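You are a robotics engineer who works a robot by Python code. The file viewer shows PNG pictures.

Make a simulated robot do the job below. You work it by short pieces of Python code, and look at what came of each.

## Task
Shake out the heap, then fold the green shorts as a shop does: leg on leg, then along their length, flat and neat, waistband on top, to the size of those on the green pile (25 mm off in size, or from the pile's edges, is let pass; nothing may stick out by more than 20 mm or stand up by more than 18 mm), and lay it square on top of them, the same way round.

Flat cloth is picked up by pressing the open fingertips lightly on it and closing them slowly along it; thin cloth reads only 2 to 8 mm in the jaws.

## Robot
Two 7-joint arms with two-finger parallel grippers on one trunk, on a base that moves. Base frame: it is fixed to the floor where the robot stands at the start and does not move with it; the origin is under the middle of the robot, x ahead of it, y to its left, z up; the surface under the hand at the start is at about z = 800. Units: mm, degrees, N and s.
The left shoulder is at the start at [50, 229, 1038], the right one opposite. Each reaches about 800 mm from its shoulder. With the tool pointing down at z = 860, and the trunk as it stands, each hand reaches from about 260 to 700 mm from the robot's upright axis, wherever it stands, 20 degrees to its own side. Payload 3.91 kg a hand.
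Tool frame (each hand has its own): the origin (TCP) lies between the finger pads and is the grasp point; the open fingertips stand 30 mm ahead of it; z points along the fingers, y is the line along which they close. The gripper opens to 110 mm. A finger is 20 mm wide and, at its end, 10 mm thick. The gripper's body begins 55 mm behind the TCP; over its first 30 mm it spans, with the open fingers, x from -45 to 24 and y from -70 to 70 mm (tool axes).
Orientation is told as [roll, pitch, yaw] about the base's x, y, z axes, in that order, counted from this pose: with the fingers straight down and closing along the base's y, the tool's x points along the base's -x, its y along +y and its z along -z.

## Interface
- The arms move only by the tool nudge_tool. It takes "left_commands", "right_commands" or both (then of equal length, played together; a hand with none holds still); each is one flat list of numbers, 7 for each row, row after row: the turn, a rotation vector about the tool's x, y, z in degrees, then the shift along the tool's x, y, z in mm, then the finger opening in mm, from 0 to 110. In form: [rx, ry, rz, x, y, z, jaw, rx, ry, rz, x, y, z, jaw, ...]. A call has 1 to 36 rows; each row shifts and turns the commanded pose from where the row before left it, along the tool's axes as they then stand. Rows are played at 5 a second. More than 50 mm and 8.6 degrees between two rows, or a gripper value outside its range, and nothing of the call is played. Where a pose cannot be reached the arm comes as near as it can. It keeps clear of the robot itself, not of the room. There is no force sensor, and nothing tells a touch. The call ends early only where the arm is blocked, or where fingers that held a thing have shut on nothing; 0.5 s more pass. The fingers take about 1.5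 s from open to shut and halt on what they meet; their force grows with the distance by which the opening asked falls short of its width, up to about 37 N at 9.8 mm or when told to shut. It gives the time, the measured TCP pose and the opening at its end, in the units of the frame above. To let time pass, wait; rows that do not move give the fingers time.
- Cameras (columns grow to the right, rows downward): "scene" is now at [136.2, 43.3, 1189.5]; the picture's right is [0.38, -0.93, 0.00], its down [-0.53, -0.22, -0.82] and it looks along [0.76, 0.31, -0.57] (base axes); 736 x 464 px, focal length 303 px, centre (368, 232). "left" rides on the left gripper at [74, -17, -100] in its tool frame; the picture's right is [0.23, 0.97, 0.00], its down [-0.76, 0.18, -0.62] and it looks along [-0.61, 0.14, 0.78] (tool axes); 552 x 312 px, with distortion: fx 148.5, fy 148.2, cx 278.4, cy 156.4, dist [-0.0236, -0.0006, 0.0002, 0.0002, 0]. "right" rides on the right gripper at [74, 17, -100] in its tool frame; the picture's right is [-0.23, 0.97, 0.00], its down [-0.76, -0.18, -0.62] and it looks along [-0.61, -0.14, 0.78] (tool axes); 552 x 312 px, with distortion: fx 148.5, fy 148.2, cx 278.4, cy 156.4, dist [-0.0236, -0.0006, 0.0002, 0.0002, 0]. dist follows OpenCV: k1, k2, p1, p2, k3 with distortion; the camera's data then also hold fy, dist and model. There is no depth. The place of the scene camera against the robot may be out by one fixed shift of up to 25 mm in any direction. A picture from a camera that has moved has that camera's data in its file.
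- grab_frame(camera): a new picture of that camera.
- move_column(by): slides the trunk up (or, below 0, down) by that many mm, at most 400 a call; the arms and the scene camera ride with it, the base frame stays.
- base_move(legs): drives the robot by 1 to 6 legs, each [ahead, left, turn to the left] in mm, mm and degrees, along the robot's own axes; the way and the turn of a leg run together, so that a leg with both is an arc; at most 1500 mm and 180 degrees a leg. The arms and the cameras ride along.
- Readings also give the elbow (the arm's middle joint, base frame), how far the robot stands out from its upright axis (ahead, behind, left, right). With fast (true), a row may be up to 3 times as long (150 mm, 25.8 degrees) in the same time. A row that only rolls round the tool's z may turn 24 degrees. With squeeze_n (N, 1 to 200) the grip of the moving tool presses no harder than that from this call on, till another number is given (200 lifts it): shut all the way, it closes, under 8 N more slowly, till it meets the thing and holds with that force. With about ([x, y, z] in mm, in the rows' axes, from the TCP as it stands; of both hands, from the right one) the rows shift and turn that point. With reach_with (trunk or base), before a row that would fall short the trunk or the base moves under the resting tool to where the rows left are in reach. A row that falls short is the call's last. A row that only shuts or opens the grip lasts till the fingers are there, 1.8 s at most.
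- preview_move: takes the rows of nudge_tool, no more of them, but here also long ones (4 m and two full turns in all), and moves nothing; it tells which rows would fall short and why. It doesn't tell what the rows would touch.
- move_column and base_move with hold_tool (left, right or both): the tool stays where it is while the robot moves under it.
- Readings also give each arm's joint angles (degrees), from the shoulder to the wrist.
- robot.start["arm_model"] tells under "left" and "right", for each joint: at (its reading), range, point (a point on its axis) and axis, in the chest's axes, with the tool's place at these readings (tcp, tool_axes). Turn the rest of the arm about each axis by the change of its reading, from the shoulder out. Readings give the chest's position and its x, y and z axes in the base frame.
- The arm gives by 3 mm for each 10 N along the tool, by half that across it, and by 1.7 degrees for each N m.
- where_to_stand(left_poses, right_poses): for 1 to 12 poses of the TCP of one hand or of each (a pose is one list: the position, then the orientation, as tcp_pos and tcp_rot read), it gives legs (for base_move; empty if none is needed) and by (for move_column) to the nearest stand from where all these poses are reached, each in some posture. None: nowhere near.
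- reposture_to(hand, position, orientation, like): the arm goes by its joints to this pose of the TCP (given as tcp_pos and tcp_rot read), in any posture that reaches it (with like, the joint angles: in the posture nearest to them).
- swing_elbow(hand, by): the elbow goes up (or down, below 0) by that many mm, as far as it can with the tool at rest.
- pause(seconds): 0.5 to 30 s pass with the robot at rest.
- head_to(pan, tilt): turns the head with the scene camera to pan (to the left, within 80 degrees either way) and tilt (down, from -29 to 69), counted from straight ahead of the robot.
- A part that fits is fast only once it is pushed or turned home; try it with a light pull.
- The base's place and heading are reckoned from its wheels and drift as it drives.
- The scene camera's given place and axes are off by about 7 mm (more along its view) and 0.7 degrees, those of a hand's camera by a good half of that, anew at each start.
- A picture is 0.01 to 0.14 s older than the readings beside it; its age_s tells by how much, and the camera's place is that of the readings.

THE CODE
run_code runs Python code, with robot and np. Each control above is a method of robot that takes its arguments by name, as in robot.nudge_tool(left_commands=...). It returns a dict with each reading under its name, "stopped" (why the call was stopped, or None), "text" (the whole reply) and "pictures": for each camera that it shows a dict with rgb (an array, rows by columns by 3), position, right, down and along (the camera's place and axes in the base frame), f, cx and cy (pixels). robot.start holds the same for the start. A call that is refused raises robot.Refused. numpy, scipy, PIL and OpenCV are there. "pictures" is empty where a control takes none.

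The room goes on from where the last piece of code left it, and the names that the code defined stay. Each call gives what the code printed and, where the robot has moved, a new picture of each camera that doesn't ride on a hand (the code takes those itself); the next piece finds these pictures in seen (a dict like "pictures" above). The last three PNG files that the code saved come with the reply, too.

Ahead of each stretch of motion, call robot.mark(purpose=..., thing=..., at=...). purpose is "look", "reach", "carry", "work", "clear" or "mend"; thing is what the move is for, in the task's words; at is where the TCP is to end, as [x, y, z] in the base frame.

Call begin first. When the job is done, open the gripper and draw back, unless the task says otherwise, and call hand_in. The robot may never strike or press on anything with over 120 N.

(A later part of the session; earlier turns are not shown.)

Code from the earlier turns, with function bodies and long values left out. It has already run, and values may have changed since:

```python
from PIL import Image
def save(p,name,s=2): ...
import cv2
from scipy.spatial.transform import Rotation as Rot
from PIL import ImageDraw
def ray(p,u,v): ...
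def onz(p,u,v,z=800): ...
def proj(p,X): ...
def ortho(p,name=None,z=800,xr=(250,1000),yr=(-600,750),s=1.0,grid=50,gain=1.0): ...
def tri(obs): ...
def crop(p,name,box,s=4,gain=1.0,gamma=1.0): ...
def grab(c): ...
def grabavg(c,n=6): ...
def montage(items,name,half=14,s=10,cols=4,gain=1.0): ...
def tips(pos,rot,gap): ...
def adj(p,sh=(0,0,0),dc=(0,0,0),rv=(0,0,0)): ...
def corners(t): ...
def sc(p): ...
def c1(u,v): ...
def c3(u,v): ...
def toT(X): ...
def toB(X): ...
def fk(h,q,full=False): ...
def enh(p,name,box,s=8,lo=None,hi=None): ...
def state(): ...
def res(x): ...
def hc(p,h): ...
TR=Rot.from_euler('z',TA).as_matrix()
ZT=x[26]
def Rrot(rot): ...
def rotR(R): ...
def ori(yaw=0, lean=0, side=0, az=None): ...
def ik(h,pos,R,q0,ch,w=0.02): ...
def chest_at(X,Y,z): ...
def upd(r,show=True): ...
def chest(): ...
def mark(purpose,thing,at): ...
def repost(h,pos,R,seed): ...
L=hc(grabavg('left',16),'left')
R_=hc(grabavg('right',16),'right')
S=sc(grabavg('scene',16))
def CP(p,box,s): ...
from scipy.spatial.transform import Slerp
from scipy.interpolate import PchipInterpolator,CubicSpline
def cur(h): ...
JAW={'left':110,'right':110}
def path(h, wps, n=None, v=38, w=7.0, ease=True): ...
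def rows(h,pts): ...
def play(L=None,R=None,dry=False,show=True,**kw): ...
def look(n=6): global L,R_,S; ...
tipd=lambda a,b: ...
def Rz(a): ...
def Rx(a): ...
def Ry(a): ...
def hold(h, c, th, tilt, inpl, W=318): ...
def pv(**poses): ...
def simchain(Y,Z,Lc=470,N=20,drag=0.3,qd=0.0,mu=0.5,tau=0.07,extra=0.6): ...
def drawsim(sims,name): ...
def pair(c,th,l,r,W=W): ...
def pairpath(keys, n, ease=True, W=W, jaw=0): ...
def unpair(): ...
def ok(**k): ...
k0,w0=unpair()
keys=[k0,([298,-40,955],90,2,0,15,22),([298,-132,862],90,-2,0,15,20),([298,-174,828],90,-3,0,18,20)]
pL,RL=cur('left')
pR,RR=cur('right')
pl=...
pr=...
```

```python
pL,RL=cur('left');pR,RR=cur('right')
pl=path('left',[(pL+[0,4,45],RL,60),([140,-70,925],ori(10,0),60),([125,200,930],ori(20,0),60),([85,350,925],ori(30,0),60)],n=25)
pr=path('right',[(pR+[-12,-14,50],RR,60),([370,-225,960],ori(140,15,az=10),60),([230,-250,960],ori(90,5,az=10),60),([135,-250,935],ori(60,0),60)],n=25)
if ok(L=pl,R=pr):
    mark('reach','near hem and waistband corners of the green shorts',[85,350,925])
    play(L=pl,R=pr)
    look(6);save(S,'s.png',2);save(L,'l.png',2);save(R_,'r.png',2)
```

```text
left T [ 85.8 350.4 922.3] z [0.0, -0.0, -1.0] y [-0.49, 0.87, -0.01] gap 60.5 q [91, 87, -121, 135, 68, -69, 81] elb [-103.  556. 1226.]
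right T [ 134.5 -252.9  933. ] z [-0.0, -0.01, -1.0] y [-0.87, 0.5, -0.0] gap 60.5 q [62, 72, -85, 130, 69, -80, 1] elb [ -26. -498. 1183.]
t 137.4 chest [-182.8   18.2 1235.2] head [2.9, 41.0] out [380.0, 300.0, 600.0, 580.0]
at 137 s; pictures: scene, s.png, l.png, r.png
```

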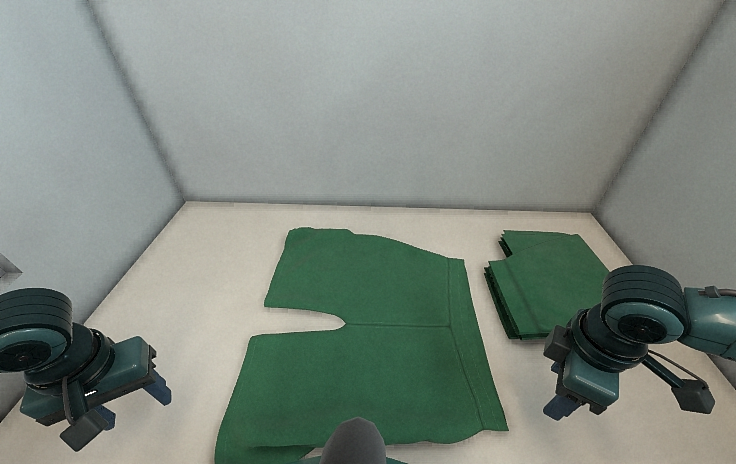

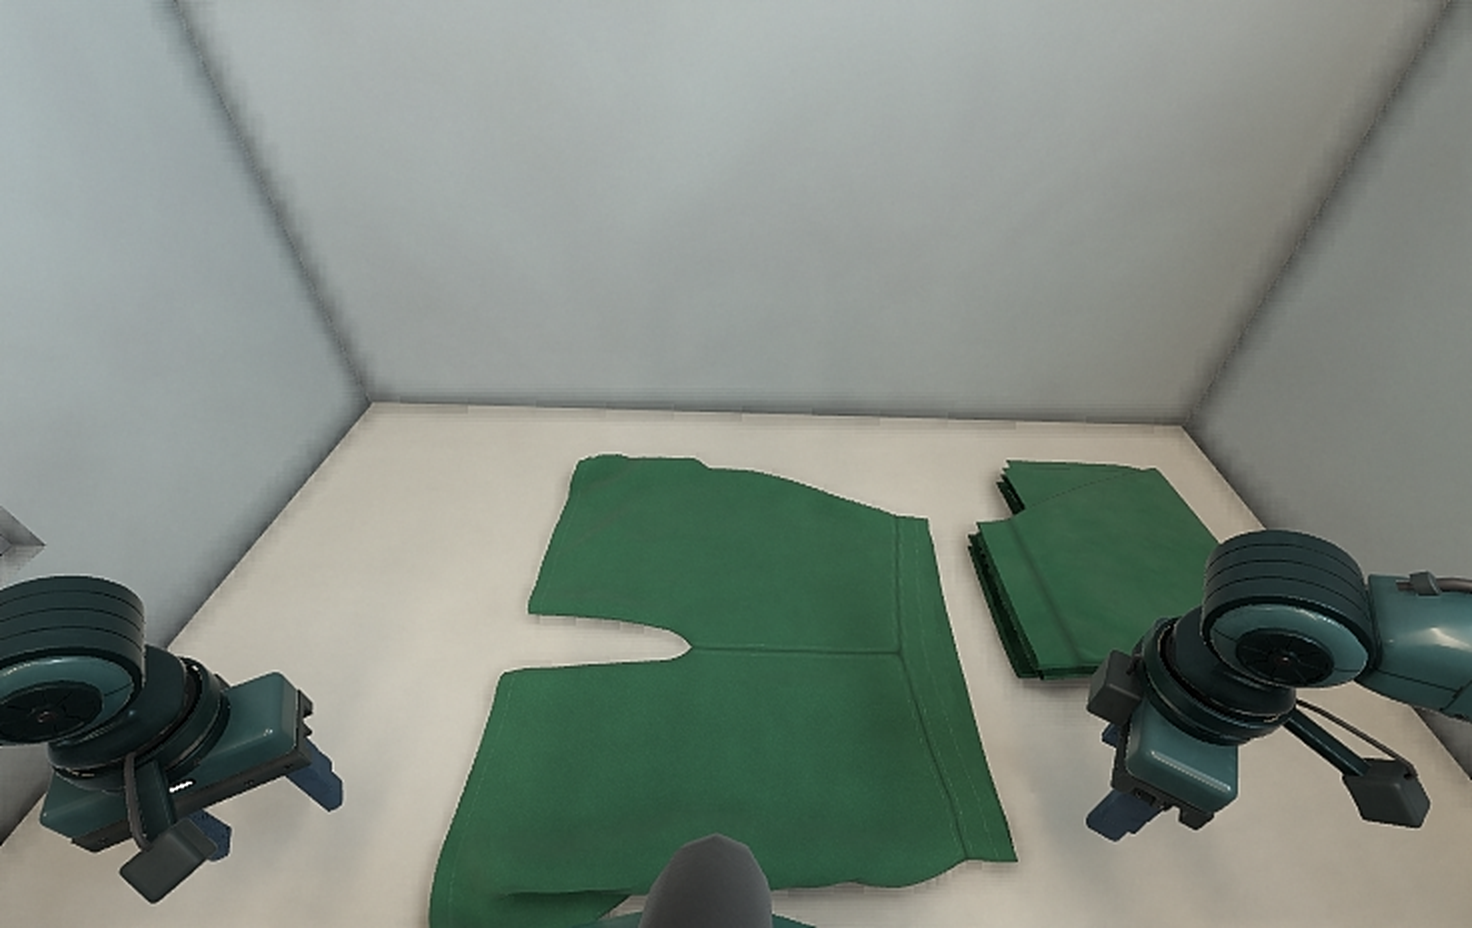

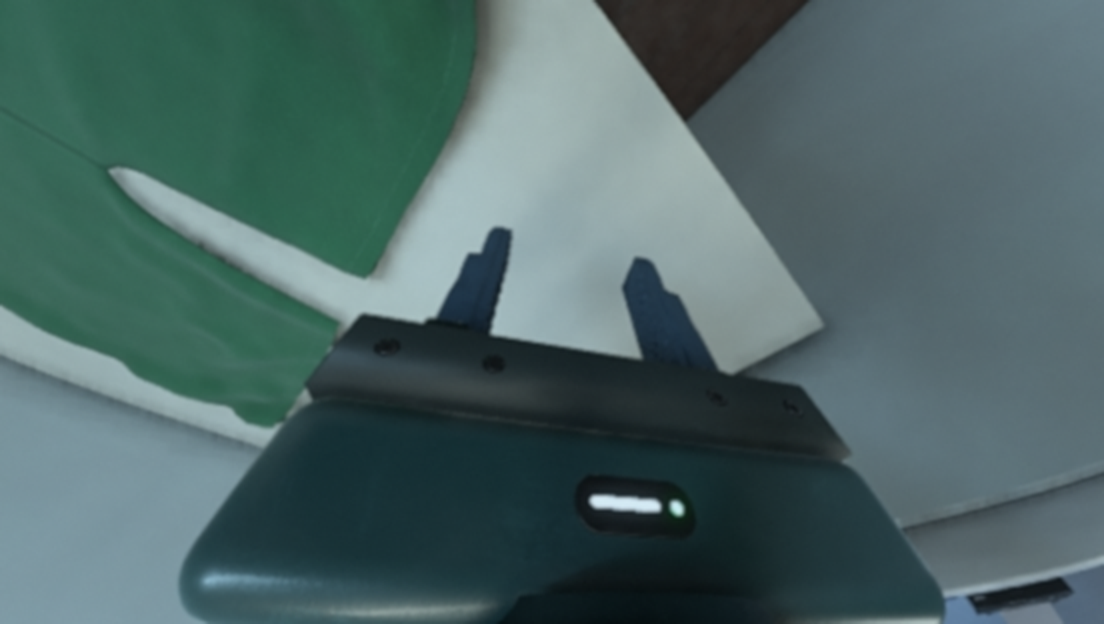

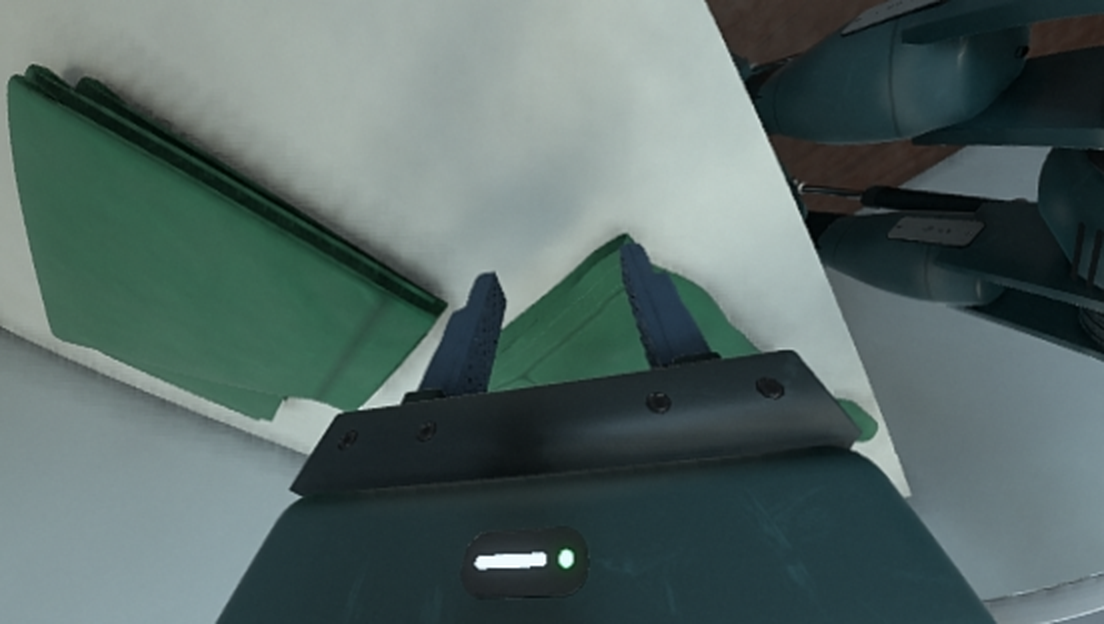

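```python
def orthoT(p,name=None,z=804,xr=(-50,720),yr=(-650,450),s=1.3,grid=50,gain=1.3,pts=()):
    xs=np.arange(xr[1],xr[0],-1/s); ys=np.arange(yr[1],yr[0],-1/s)
    Y,X=np.meshgrid(ys,xs)
    u,v=proj(p,toB(np.stack([X,Y,np.full_like(X,z)],-1)))
    im=cv2.remap(p['rgb'],u.astype(np.float32),v.astype(np.float32),cv2.INTER_CUBIC)
    if name is None: return im
    I=Image.fromarray(np.clip(im.astype(float)*gain,0,255).astype(np.uint8)); D=ImageDraw.Draw(I,'RGBA')
    for x_ in range(int(np.ceil(xr[0]/grid)*grid),xr[1],grid):
        D.line([(0,(xr[1]-x_)*s),(I.width,(xr[1]-x_)*s)],fill=(255,0,0,70 if x_%100==0 else 35)); D.text((2,(xr[1]-x_)*s),str(x_),fill=(0,0,255,255))
    for y in range(int(np.ceil(yr[0]/grid)*grid),yr[1],grid):
        D.line([((yr[1]-y)*s,0),((yr[1]-y)*s,I.height)],fill=(255,0,0,70 if y%100==0 else 35)); D.text(((yr[1]-y)*s+2,2),str(y),fill=(0,0,255,255))
    for a,b in pts:
        D.ellipse([((yr[1]-b)*s-3,(xr[1]-a)*s-3),((yr[1]-b)*s+3,(xr[1]-a)*s+3)],outline=(255,255,0,255))
    I.save(name)
def T(p,u,v,z=804): return toT(onz(p,u,v,z))
print('corners',T(S,185.5,200.7,ZT),T(S,591,212.5,ZT),T(L,412,162.5,ZT),T(R_,455,248,ZT))
orthoT(S,'o1.png')
orthoT(L,'o2.png',xr=(-50,400),yr=(0,450),s=2,gain=1.6)
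orthoT(R_,'o3.png',xr=(-50,400),yr=(-300,400),s=1.8,gain=1.6)
```

```text
corners [713.  634.6 801.5] [ 713.2 -638.9  801.5] [ -8.9 624.3 801.5] [ -0.6 671.7 801.5]
at 137 s; pictures: o1.png, o2.png, o3.png
```

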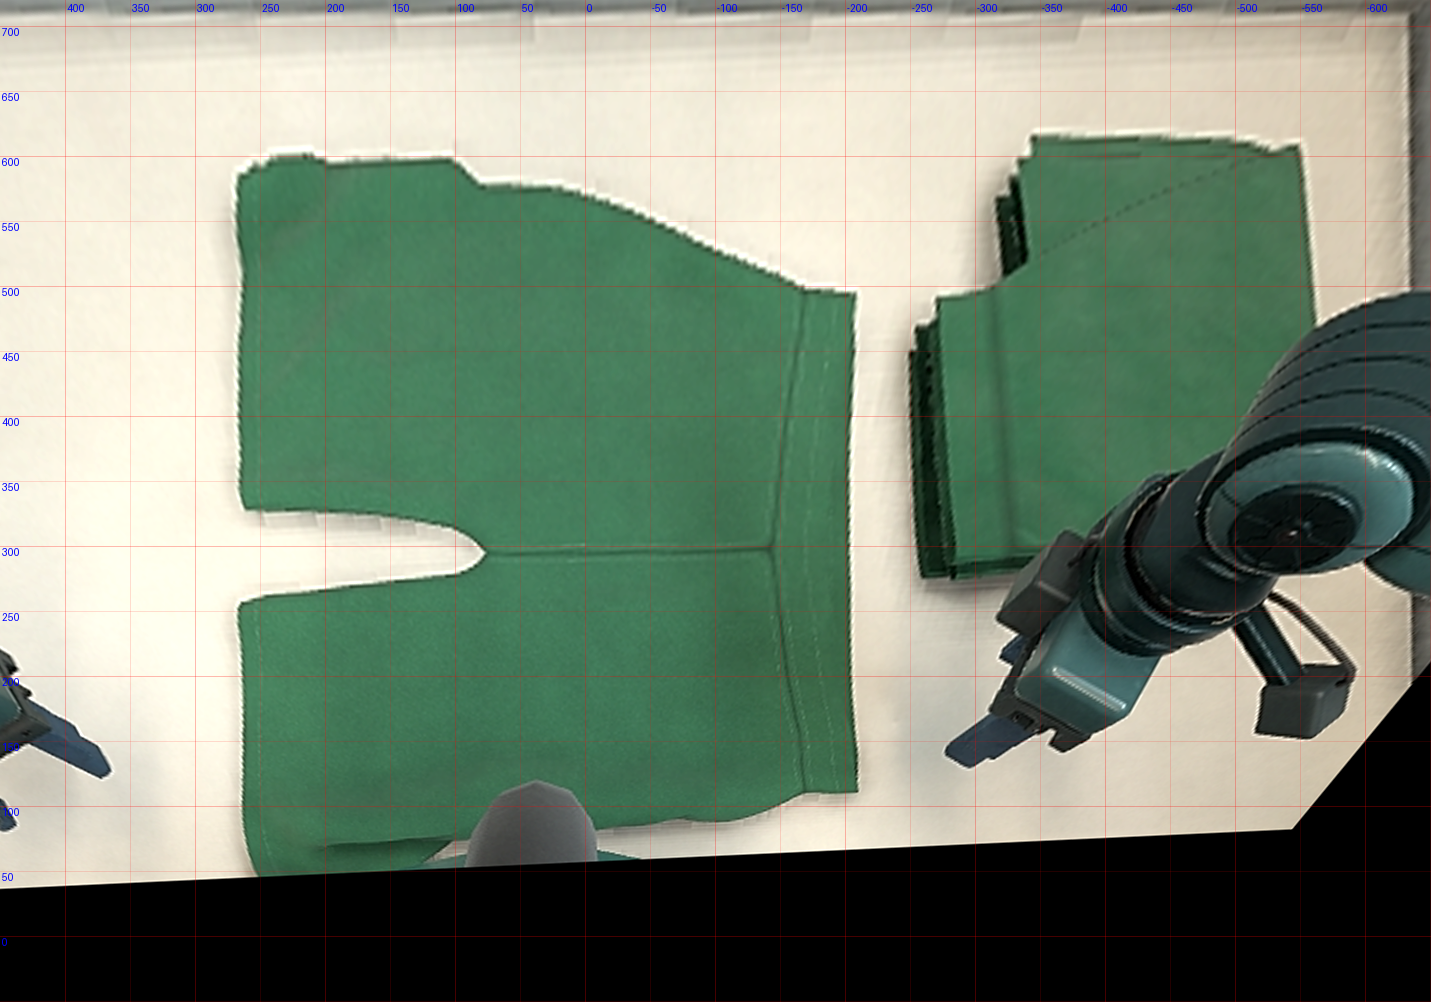

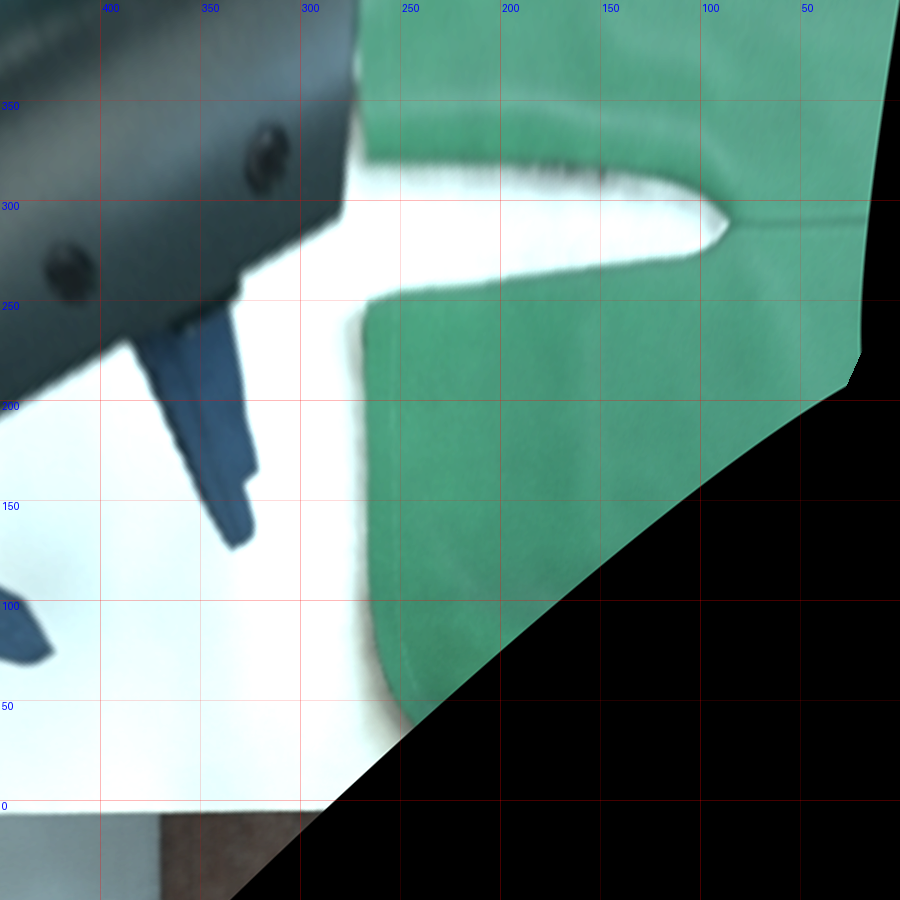

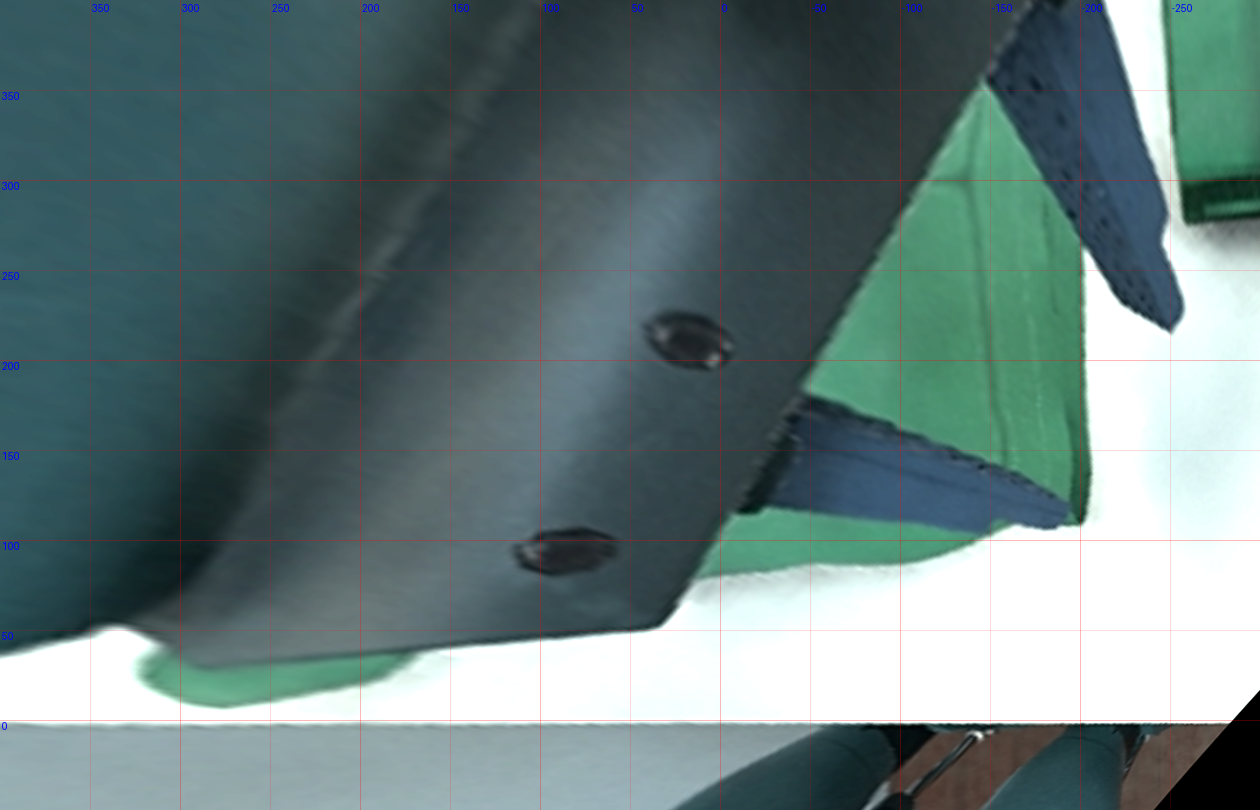

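```python
pl=path('left',[([55,275,915],ori(-90,0),60)],w=7.5)
pr=path('right',[([125,-200,885],ori(90,0),60)],n=len(pl))
if ok(L=pl,R=pr):
    play(L=pl,R=pr)
    look(6);save(L,'l.png',2.5);save(R_,'r.png',2);orthoT(L,'o2.png',xr=(-50,300),yr=(-200,350),s=2.4,gain=1.6)
```

```text
left T [ 56.  274.5 915.2] z [0.0, 0.0, -1.0] y [1.0, 0.0, 0.0] gap 60.5 q [86, 73, -122, 143, 59, -70, -15] elb [ -31.  540. 1217.]
right T [ 125.  -199.4  885. ] z [0.0, 0.0, -1.0] y [-1.0, 0.0, -0.0] gap 60.5 q [60, 61, -92, 128, 60, -78, -18] elb [  16. -470. 1149.]
t 142.0 chest [-182.8   18.2 1235.2] head [2.9, 41.0] out [360.0, 300.0, 580.0, 550.0]
at 142 s; pictures: scene, l.png, r.png, o2.png
```

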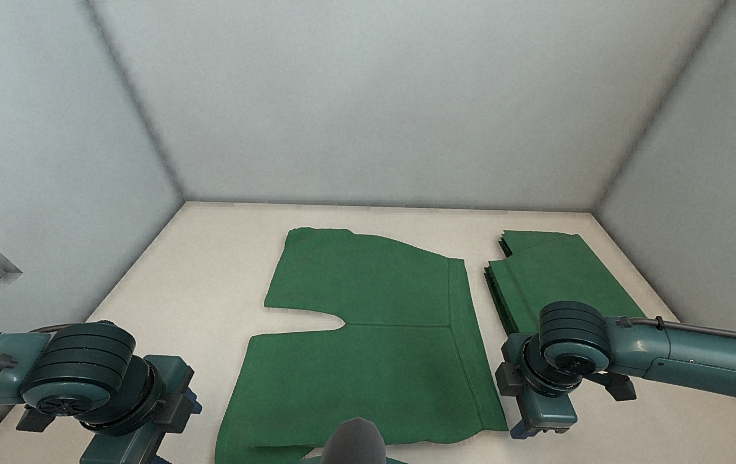

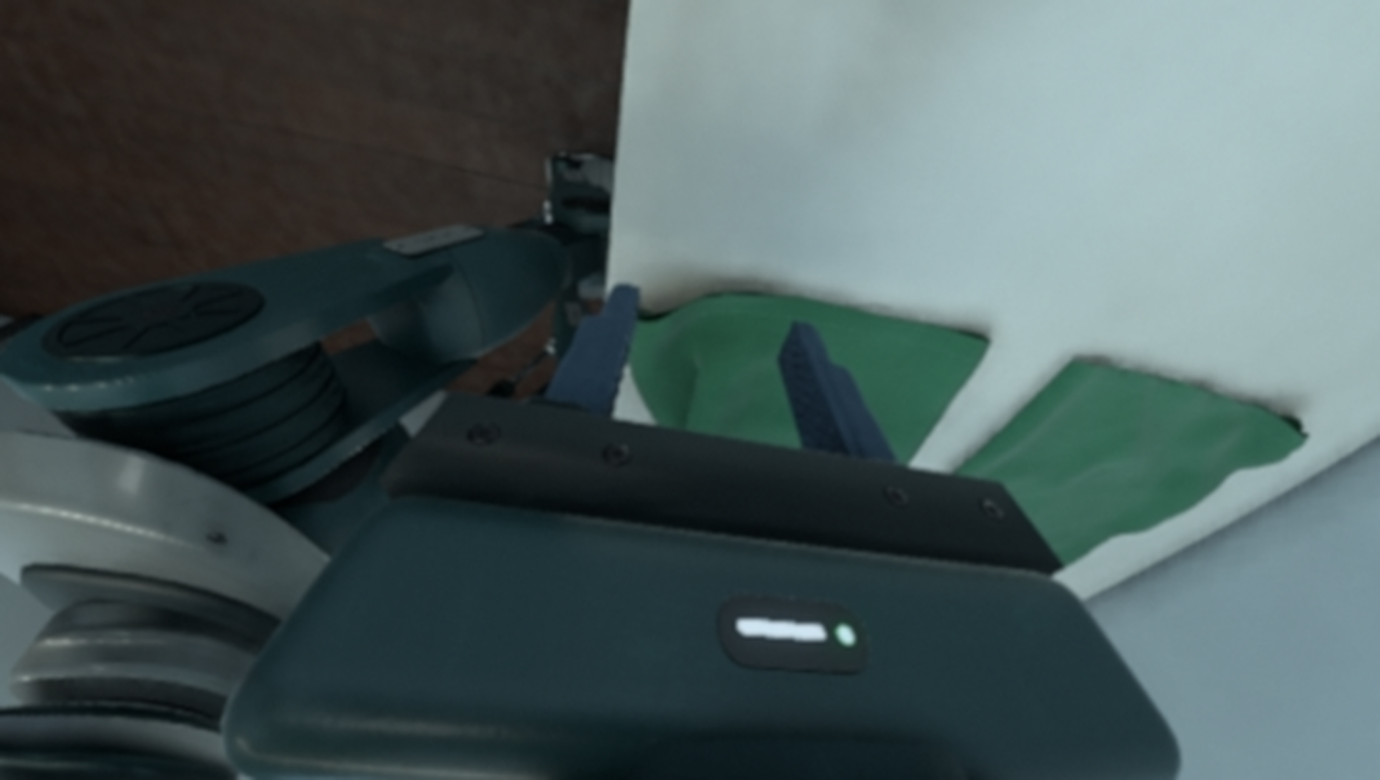

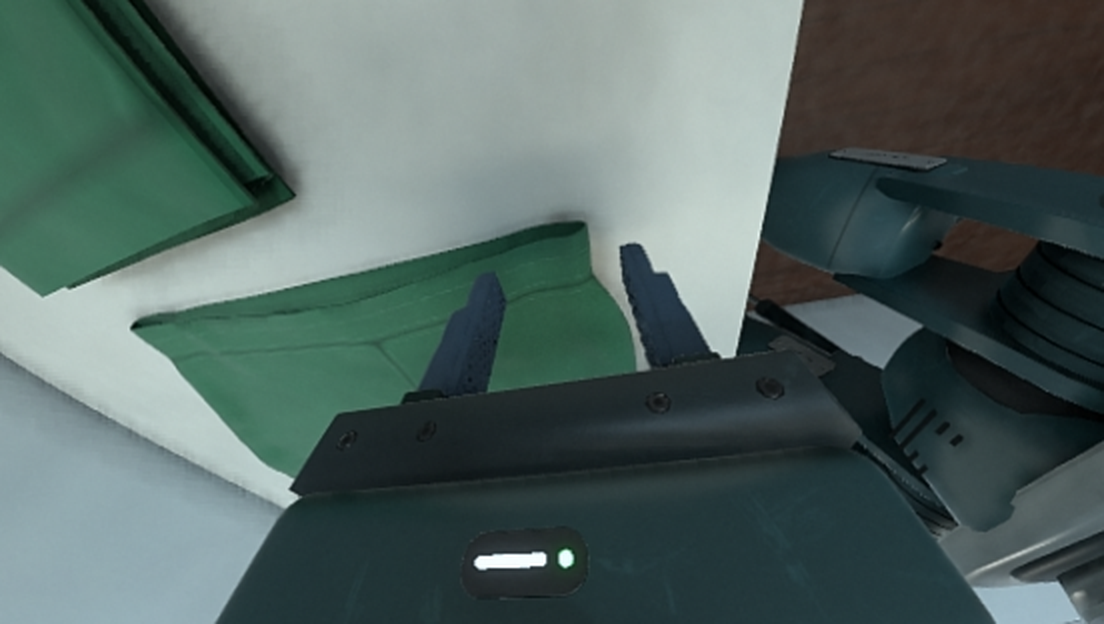

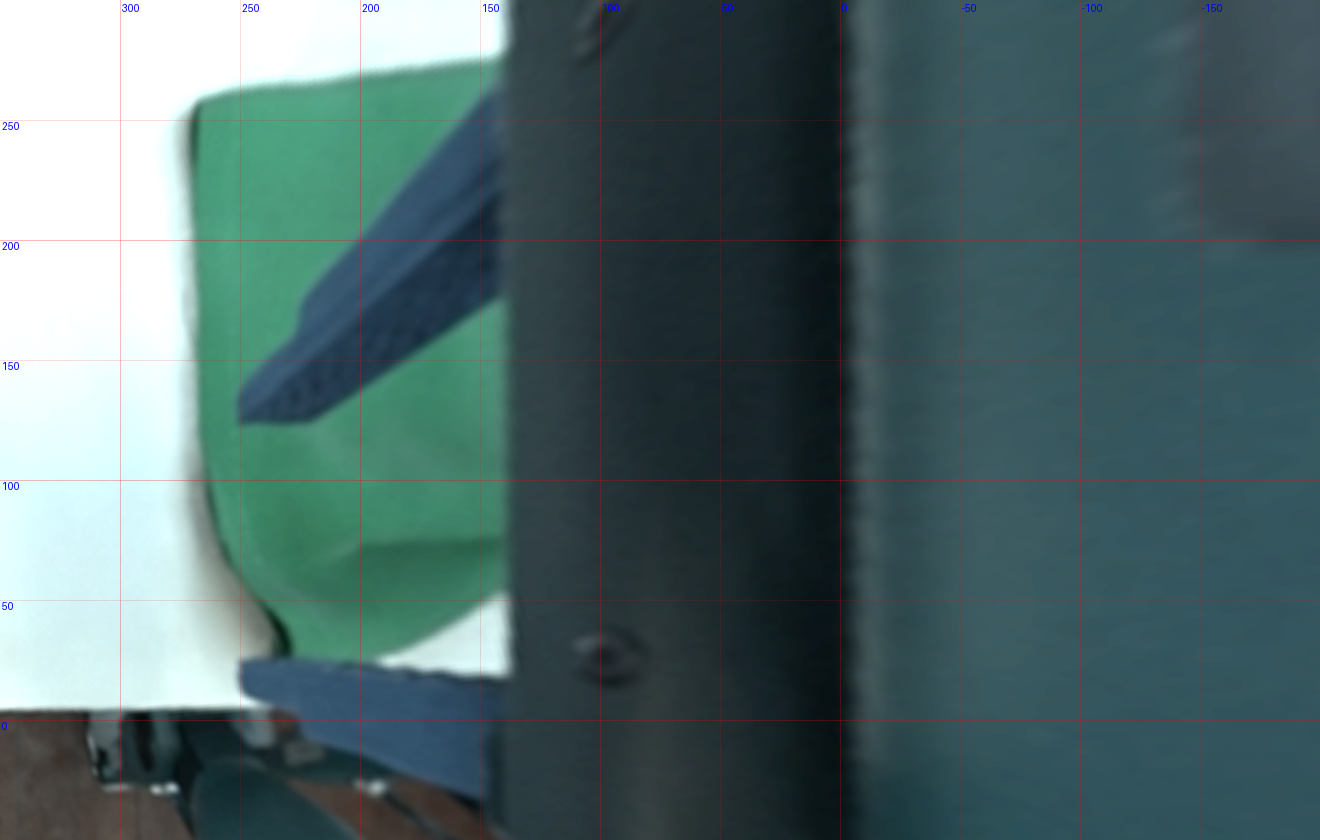

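```python
pl=path('left',[([42,228,868],ori(-90,0),54),([37,213,831],ori(-90,0),54)],n=9)
pr=path('right',[([128,-190,858],ori(90,0),50),([128,-188,831],ori(90,0),50)],n=9)
if ok(L=pl,R=pr):
    mark('reach','near hem and waistband corners of the green shorts',[37,213,831])
    play(L=pl,R=pr)
    look(3);enh(L,'l.png',(200,70,400,190),s=6);enh(R_,'r.png',(180,70,380,190),s=6)
```

```text
left T [ 36.6 213.  831.9] z [0.0, 0.0, -1.0] y [1.0, 0.0, 0.0] gap 54.2 q [68, 52, -123, 134, 42, -67, 6] elb [  50.  483. 1151.]
right T [ 128.5 -188.3  835.6] z [0.01, 0.0, -1.0] y [-1.0, 0.0, -0.01] gap 51.1 q [54, 56, -94, 121, 54, -73, -17] elb [  25. -454. 1123.]
t 144.1 chest [-183.5   18.  1235.7] head [2.9, 41.0] out [370.0, 300.0, 530.0, 530.0]
at 144 s; pictures: scene, l.png, r.png
```

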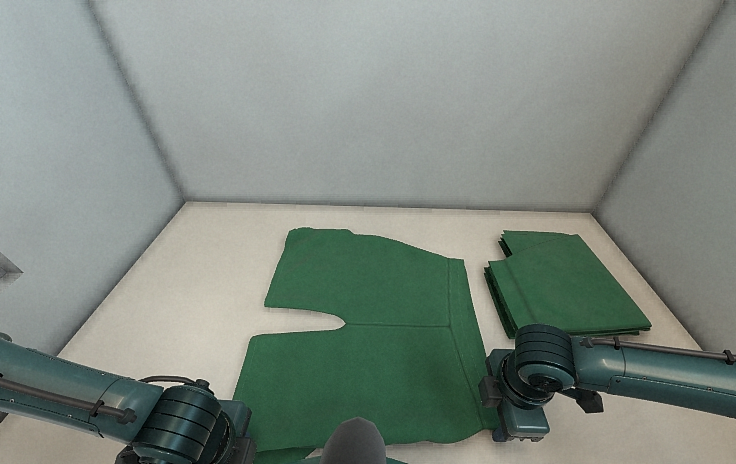

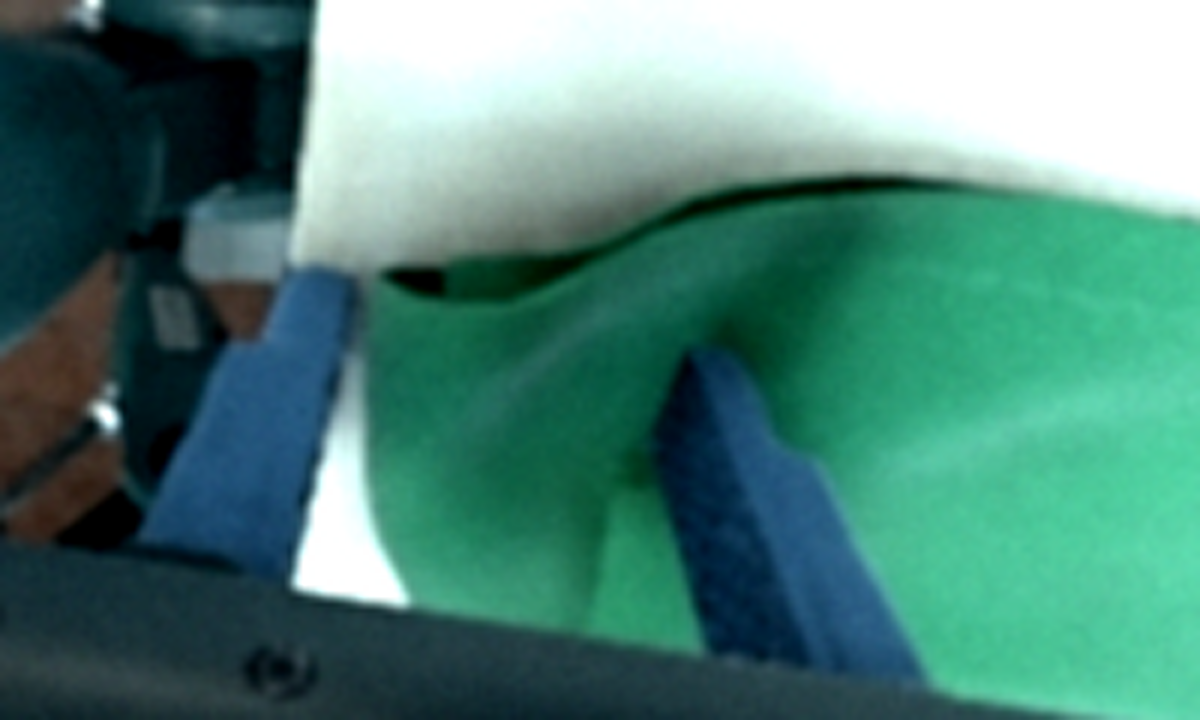

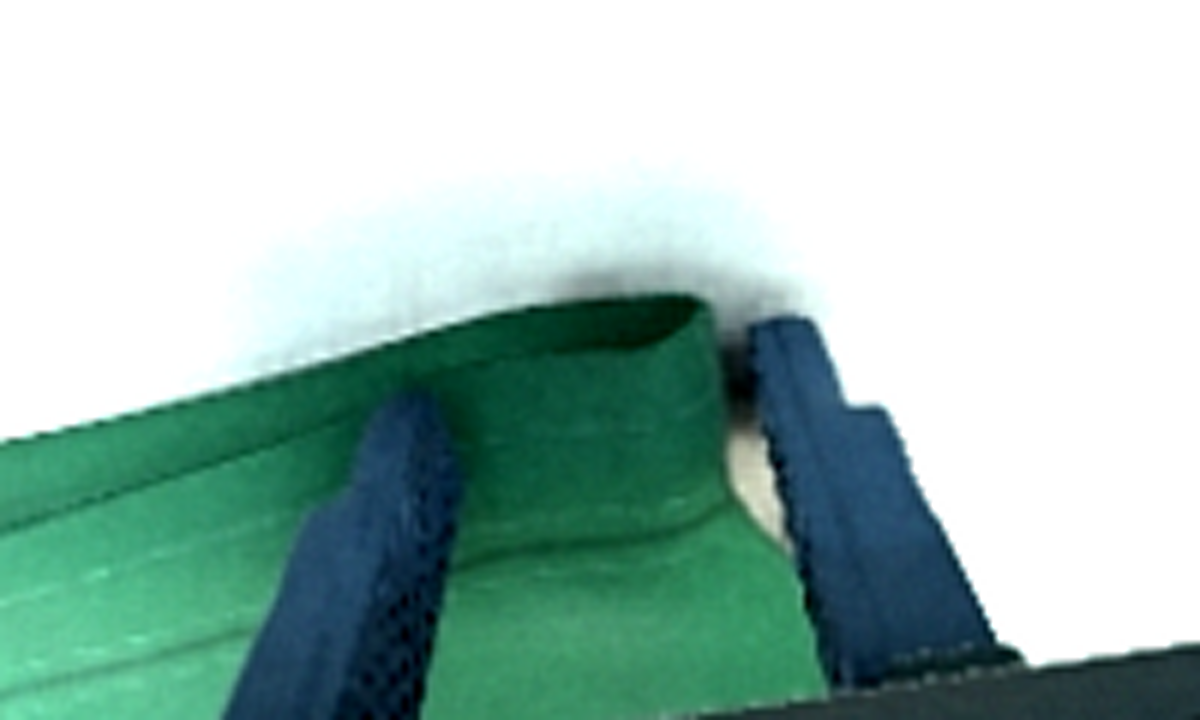

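```python
lc=[];rc=[]
for j in(44,36,28,20,12,0,0):
    lc+=[0,0,0,0,0,0.25,j];rc+=[0,0,0,0,0,-0.15,j]
r=upd(robot.nudge_tool(left_commands=lc,right_commands=rc));JAW['left']=JAW['right']=0
look(3);enh(L,'l.png',(200,70,400,190),s=6);enh(R_,'r.png',(180,70,380,190),s=6)
```

```text
left T [ 38.3 212.2 831.6] z [0.0, -0.0, -1.0] y [1.0, 0.01, 0.0] gap 5.5 q [68, 52, -123, 134, 42, -67, 6] elb [  49.  483. 1151.]
right T [ 130.9 -187.4  836.4] z [0.01, 0.0, -1.0] y [-1.0, 0.0, -0.01] gap 7.4 q [55, 55, -94, 121, 54, -73, -18] elb [  26. -454. 1123.]
t 156.4 chest [-183.    18.  1235.3] head [2.9, 41.0] out [370.0, 300.0, 530.0, 530.0]
at 156 s; pictures: scene, l.png, r.png
```

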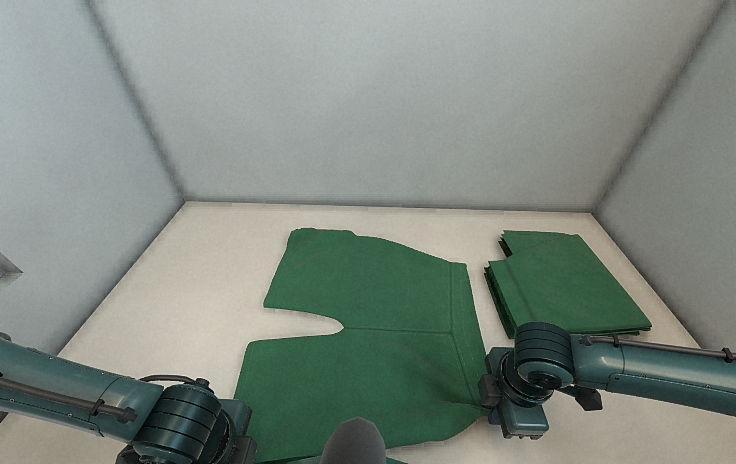

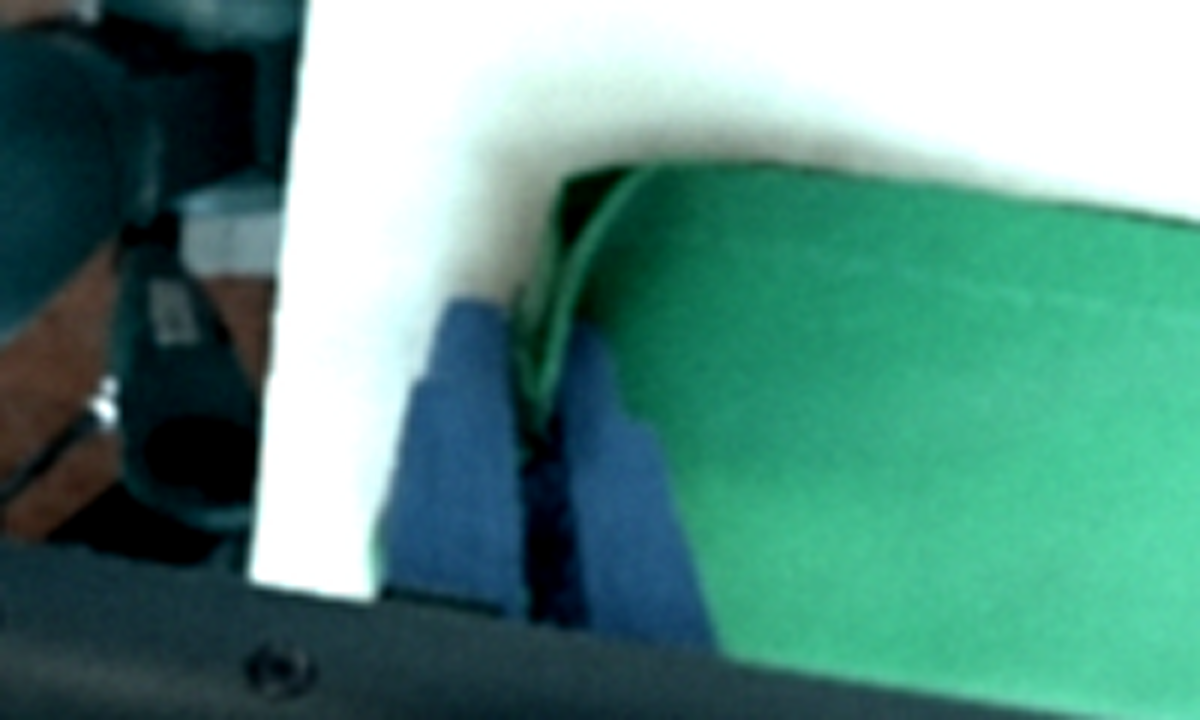

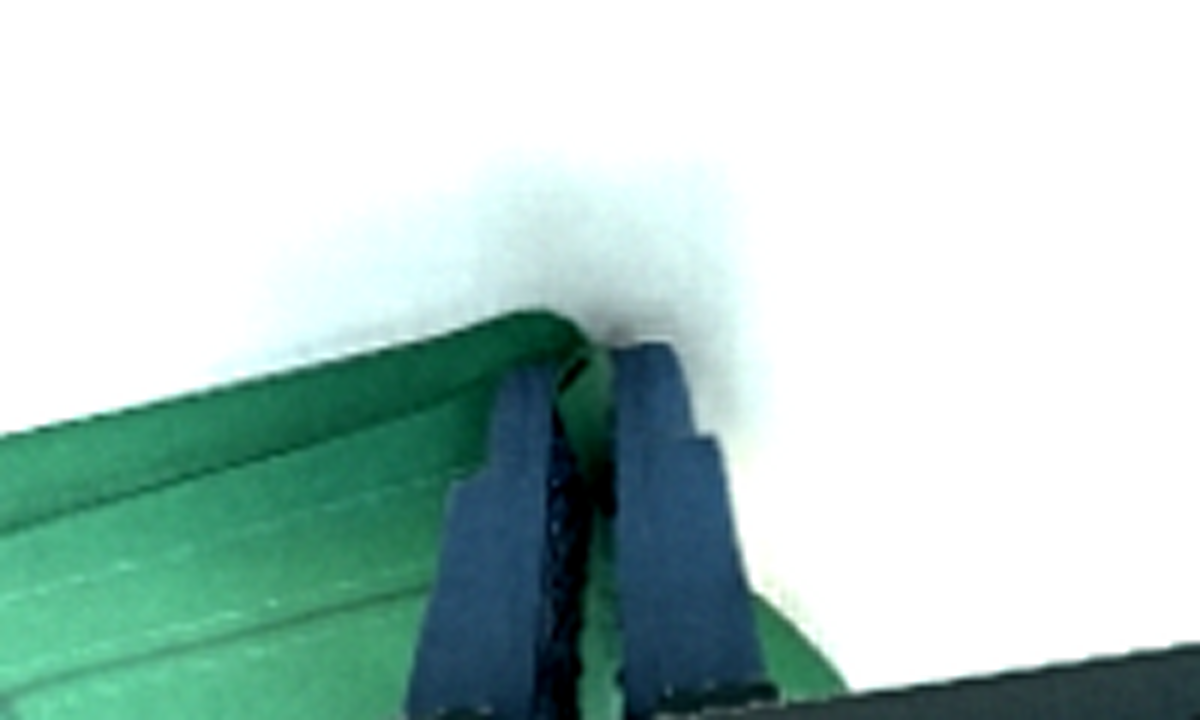

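```python
S=sc(grabavg('scene',10))
orthoT(S,'o1.png',xr=(0,650),yr=(-300,350),s=2)
enh(S,'c1.png',(250,215,480,345),s=6)
```

```text
at 156 s; pictures: o1.png, c1.png
```

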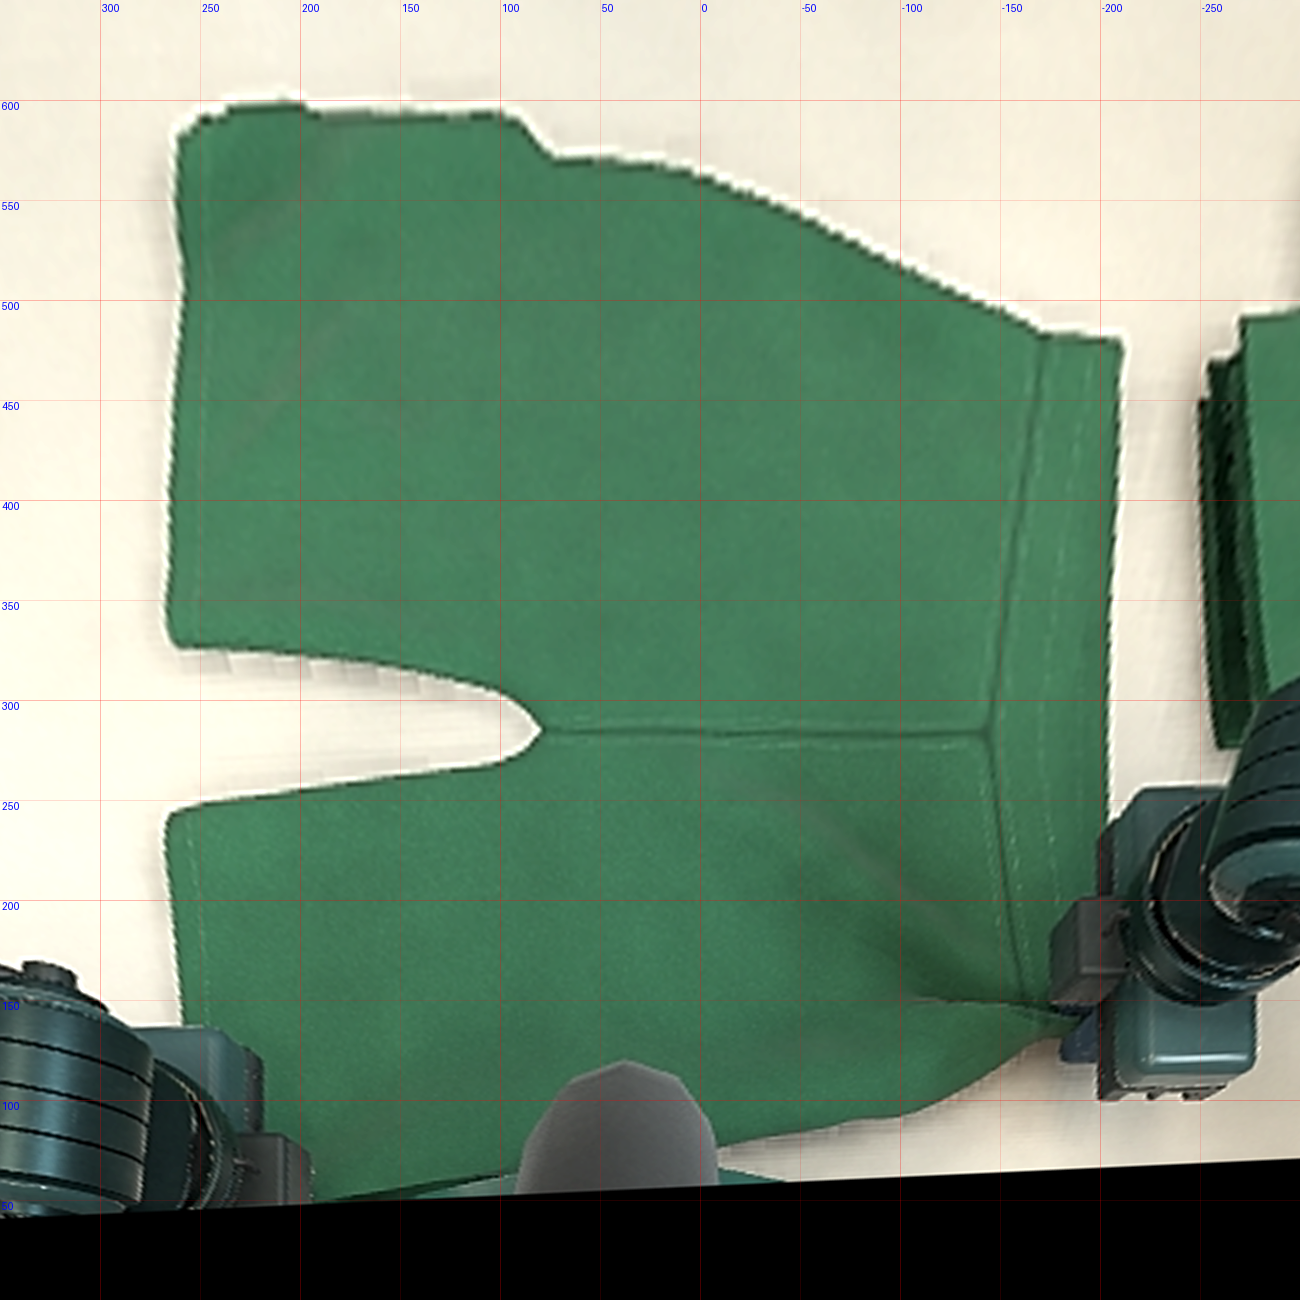

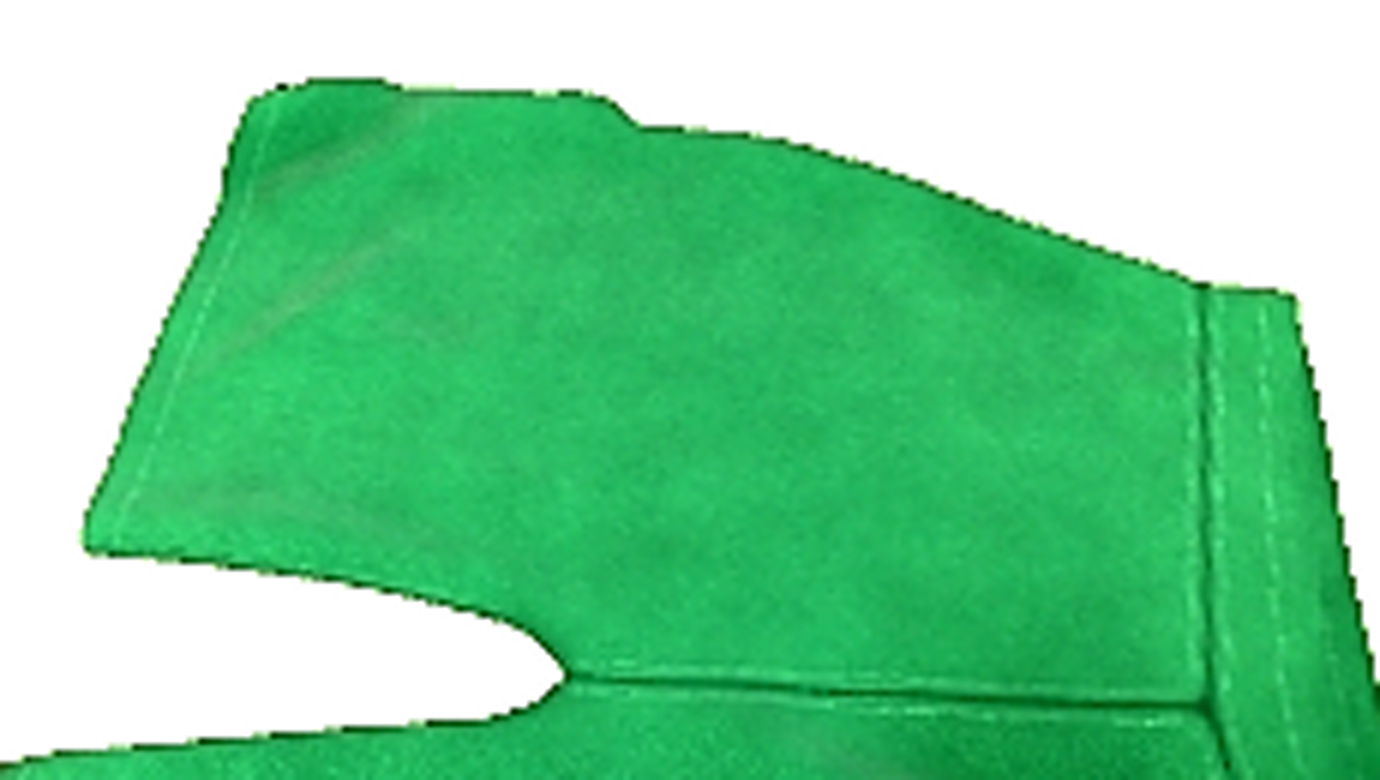

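```python
def tipway(h,tp,R,j=None): return (np.array(tp,float)-(TR.T@R)[:,2]*30,R,j)
oL=lambda lean:ori(-90,lean,az=0); oR=lambda lean:ori(90,lean,az=0)
wl=[tipway('left',t,oL(l),0) for t,l in(([70,222,850],-10),([125,232,935],-8),([200,237,1020],3),([284,239,1055],15),([385,239,1032],27),([470,239,968],36),([525,239,870],42))]
wr=[tipway('right',t,oR(l),0) for t,l in(([143,-189,840],0),([175,-191,890],0),([228,-192,935],4),([284,-192,950],8),([343,-192,938],12),([392,-192,902],15),([424,-192,848],18))]
def sync(wl,wr,n):
    # both hands pass their k-th waypoints together
    out=[]
    Ps=[np.array([cur(h)[0]]+[w[0] for w in W_]) for h,W_ in(('left',wl),('right',wr))]
    Rs=[Rot.from_matrix([cur(h)[1]]+[w[1] for w in W_]) for h,W_ in(('left',wl),('right',wr))]
    c=np.max([np.linalg.norm(np.diff(P,axis=0),axis=1) for P in Ps]+[np.degrees((R[:-1].inv()*R[1:]).magnitude())*5.5 for R in Rs],0)+1e-3
    t=np.r_[0,np.cumsum(c)];s=np.arange(1,n+1)/n;a=min(0.3,3/n)
    s=np.where(s<a,s*s/(2*a),np.where(s>1-a,1-a-(1-s)**2/(2*a),s-a/2))/(1-a);s=np.clip(s*t[-1],0,t[-1])
    for h,W_,P,R in zip(('left','right'),(wl,wr),Ps,Rs):
        J=[JAW[h]]
        for w in W_: J.append(J[-1] if w[2] is None else w[2])
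        out.append(list(zip(PchipInterpolator(t,P)(s),Slerp(t,R)(s).as_matrix(),np.interp(s,t,J))))
    return out
pl,pr=sync(wl,wr,32)
tp=lambda a:a[0]+(TR.T@a[1])[:,2]*30
print([round(np.linalg.norm(tp(a)-tp(b))) for a,b in zip(pl,pr)])
if ok(L=pl,R=pr):
    mark('work','green shorts (fold leg on leg)',wl[-1][0])
    play(L=pl,R=pr)
    look(2);save(S,'s.png',2);save(L,'l.png',2);save(R_,'r.png',2)
```

```text
[411, 412, 414, 417, 420, 422, 425, 427, 429, 431, 434, 436, 438, 440, 441, 443, 444, 444, 443, 443, 443, 443, 443, 443, 443, 443, 443, 443, 443, 443, 443, 443]
left T [503.1 236.4 889.6] z [0.67, -0.01, -0.74] y [0.74, -0.0, 0.67] gap 5.1 q [76, 27, -107, 59, 50, -34, -28] elb [ 141.  371. 1162.]
right T [ 414.3 -191.9  868.8] z [0.29, 0.0, -0.96] y [-0.96, -0.0, -0.29] gap 4.7 q [67, 32, -85, 69, 62, -63, -48] elb [ 121. -357. 1129.]
t 163.3 chest [-182.6   18.1 1236.2] head [2.9, 41.0] out [720.0, 300.0, 420.0, 440.0]
at 163 s; pictures: scene, s.png, l.png, r.png
```

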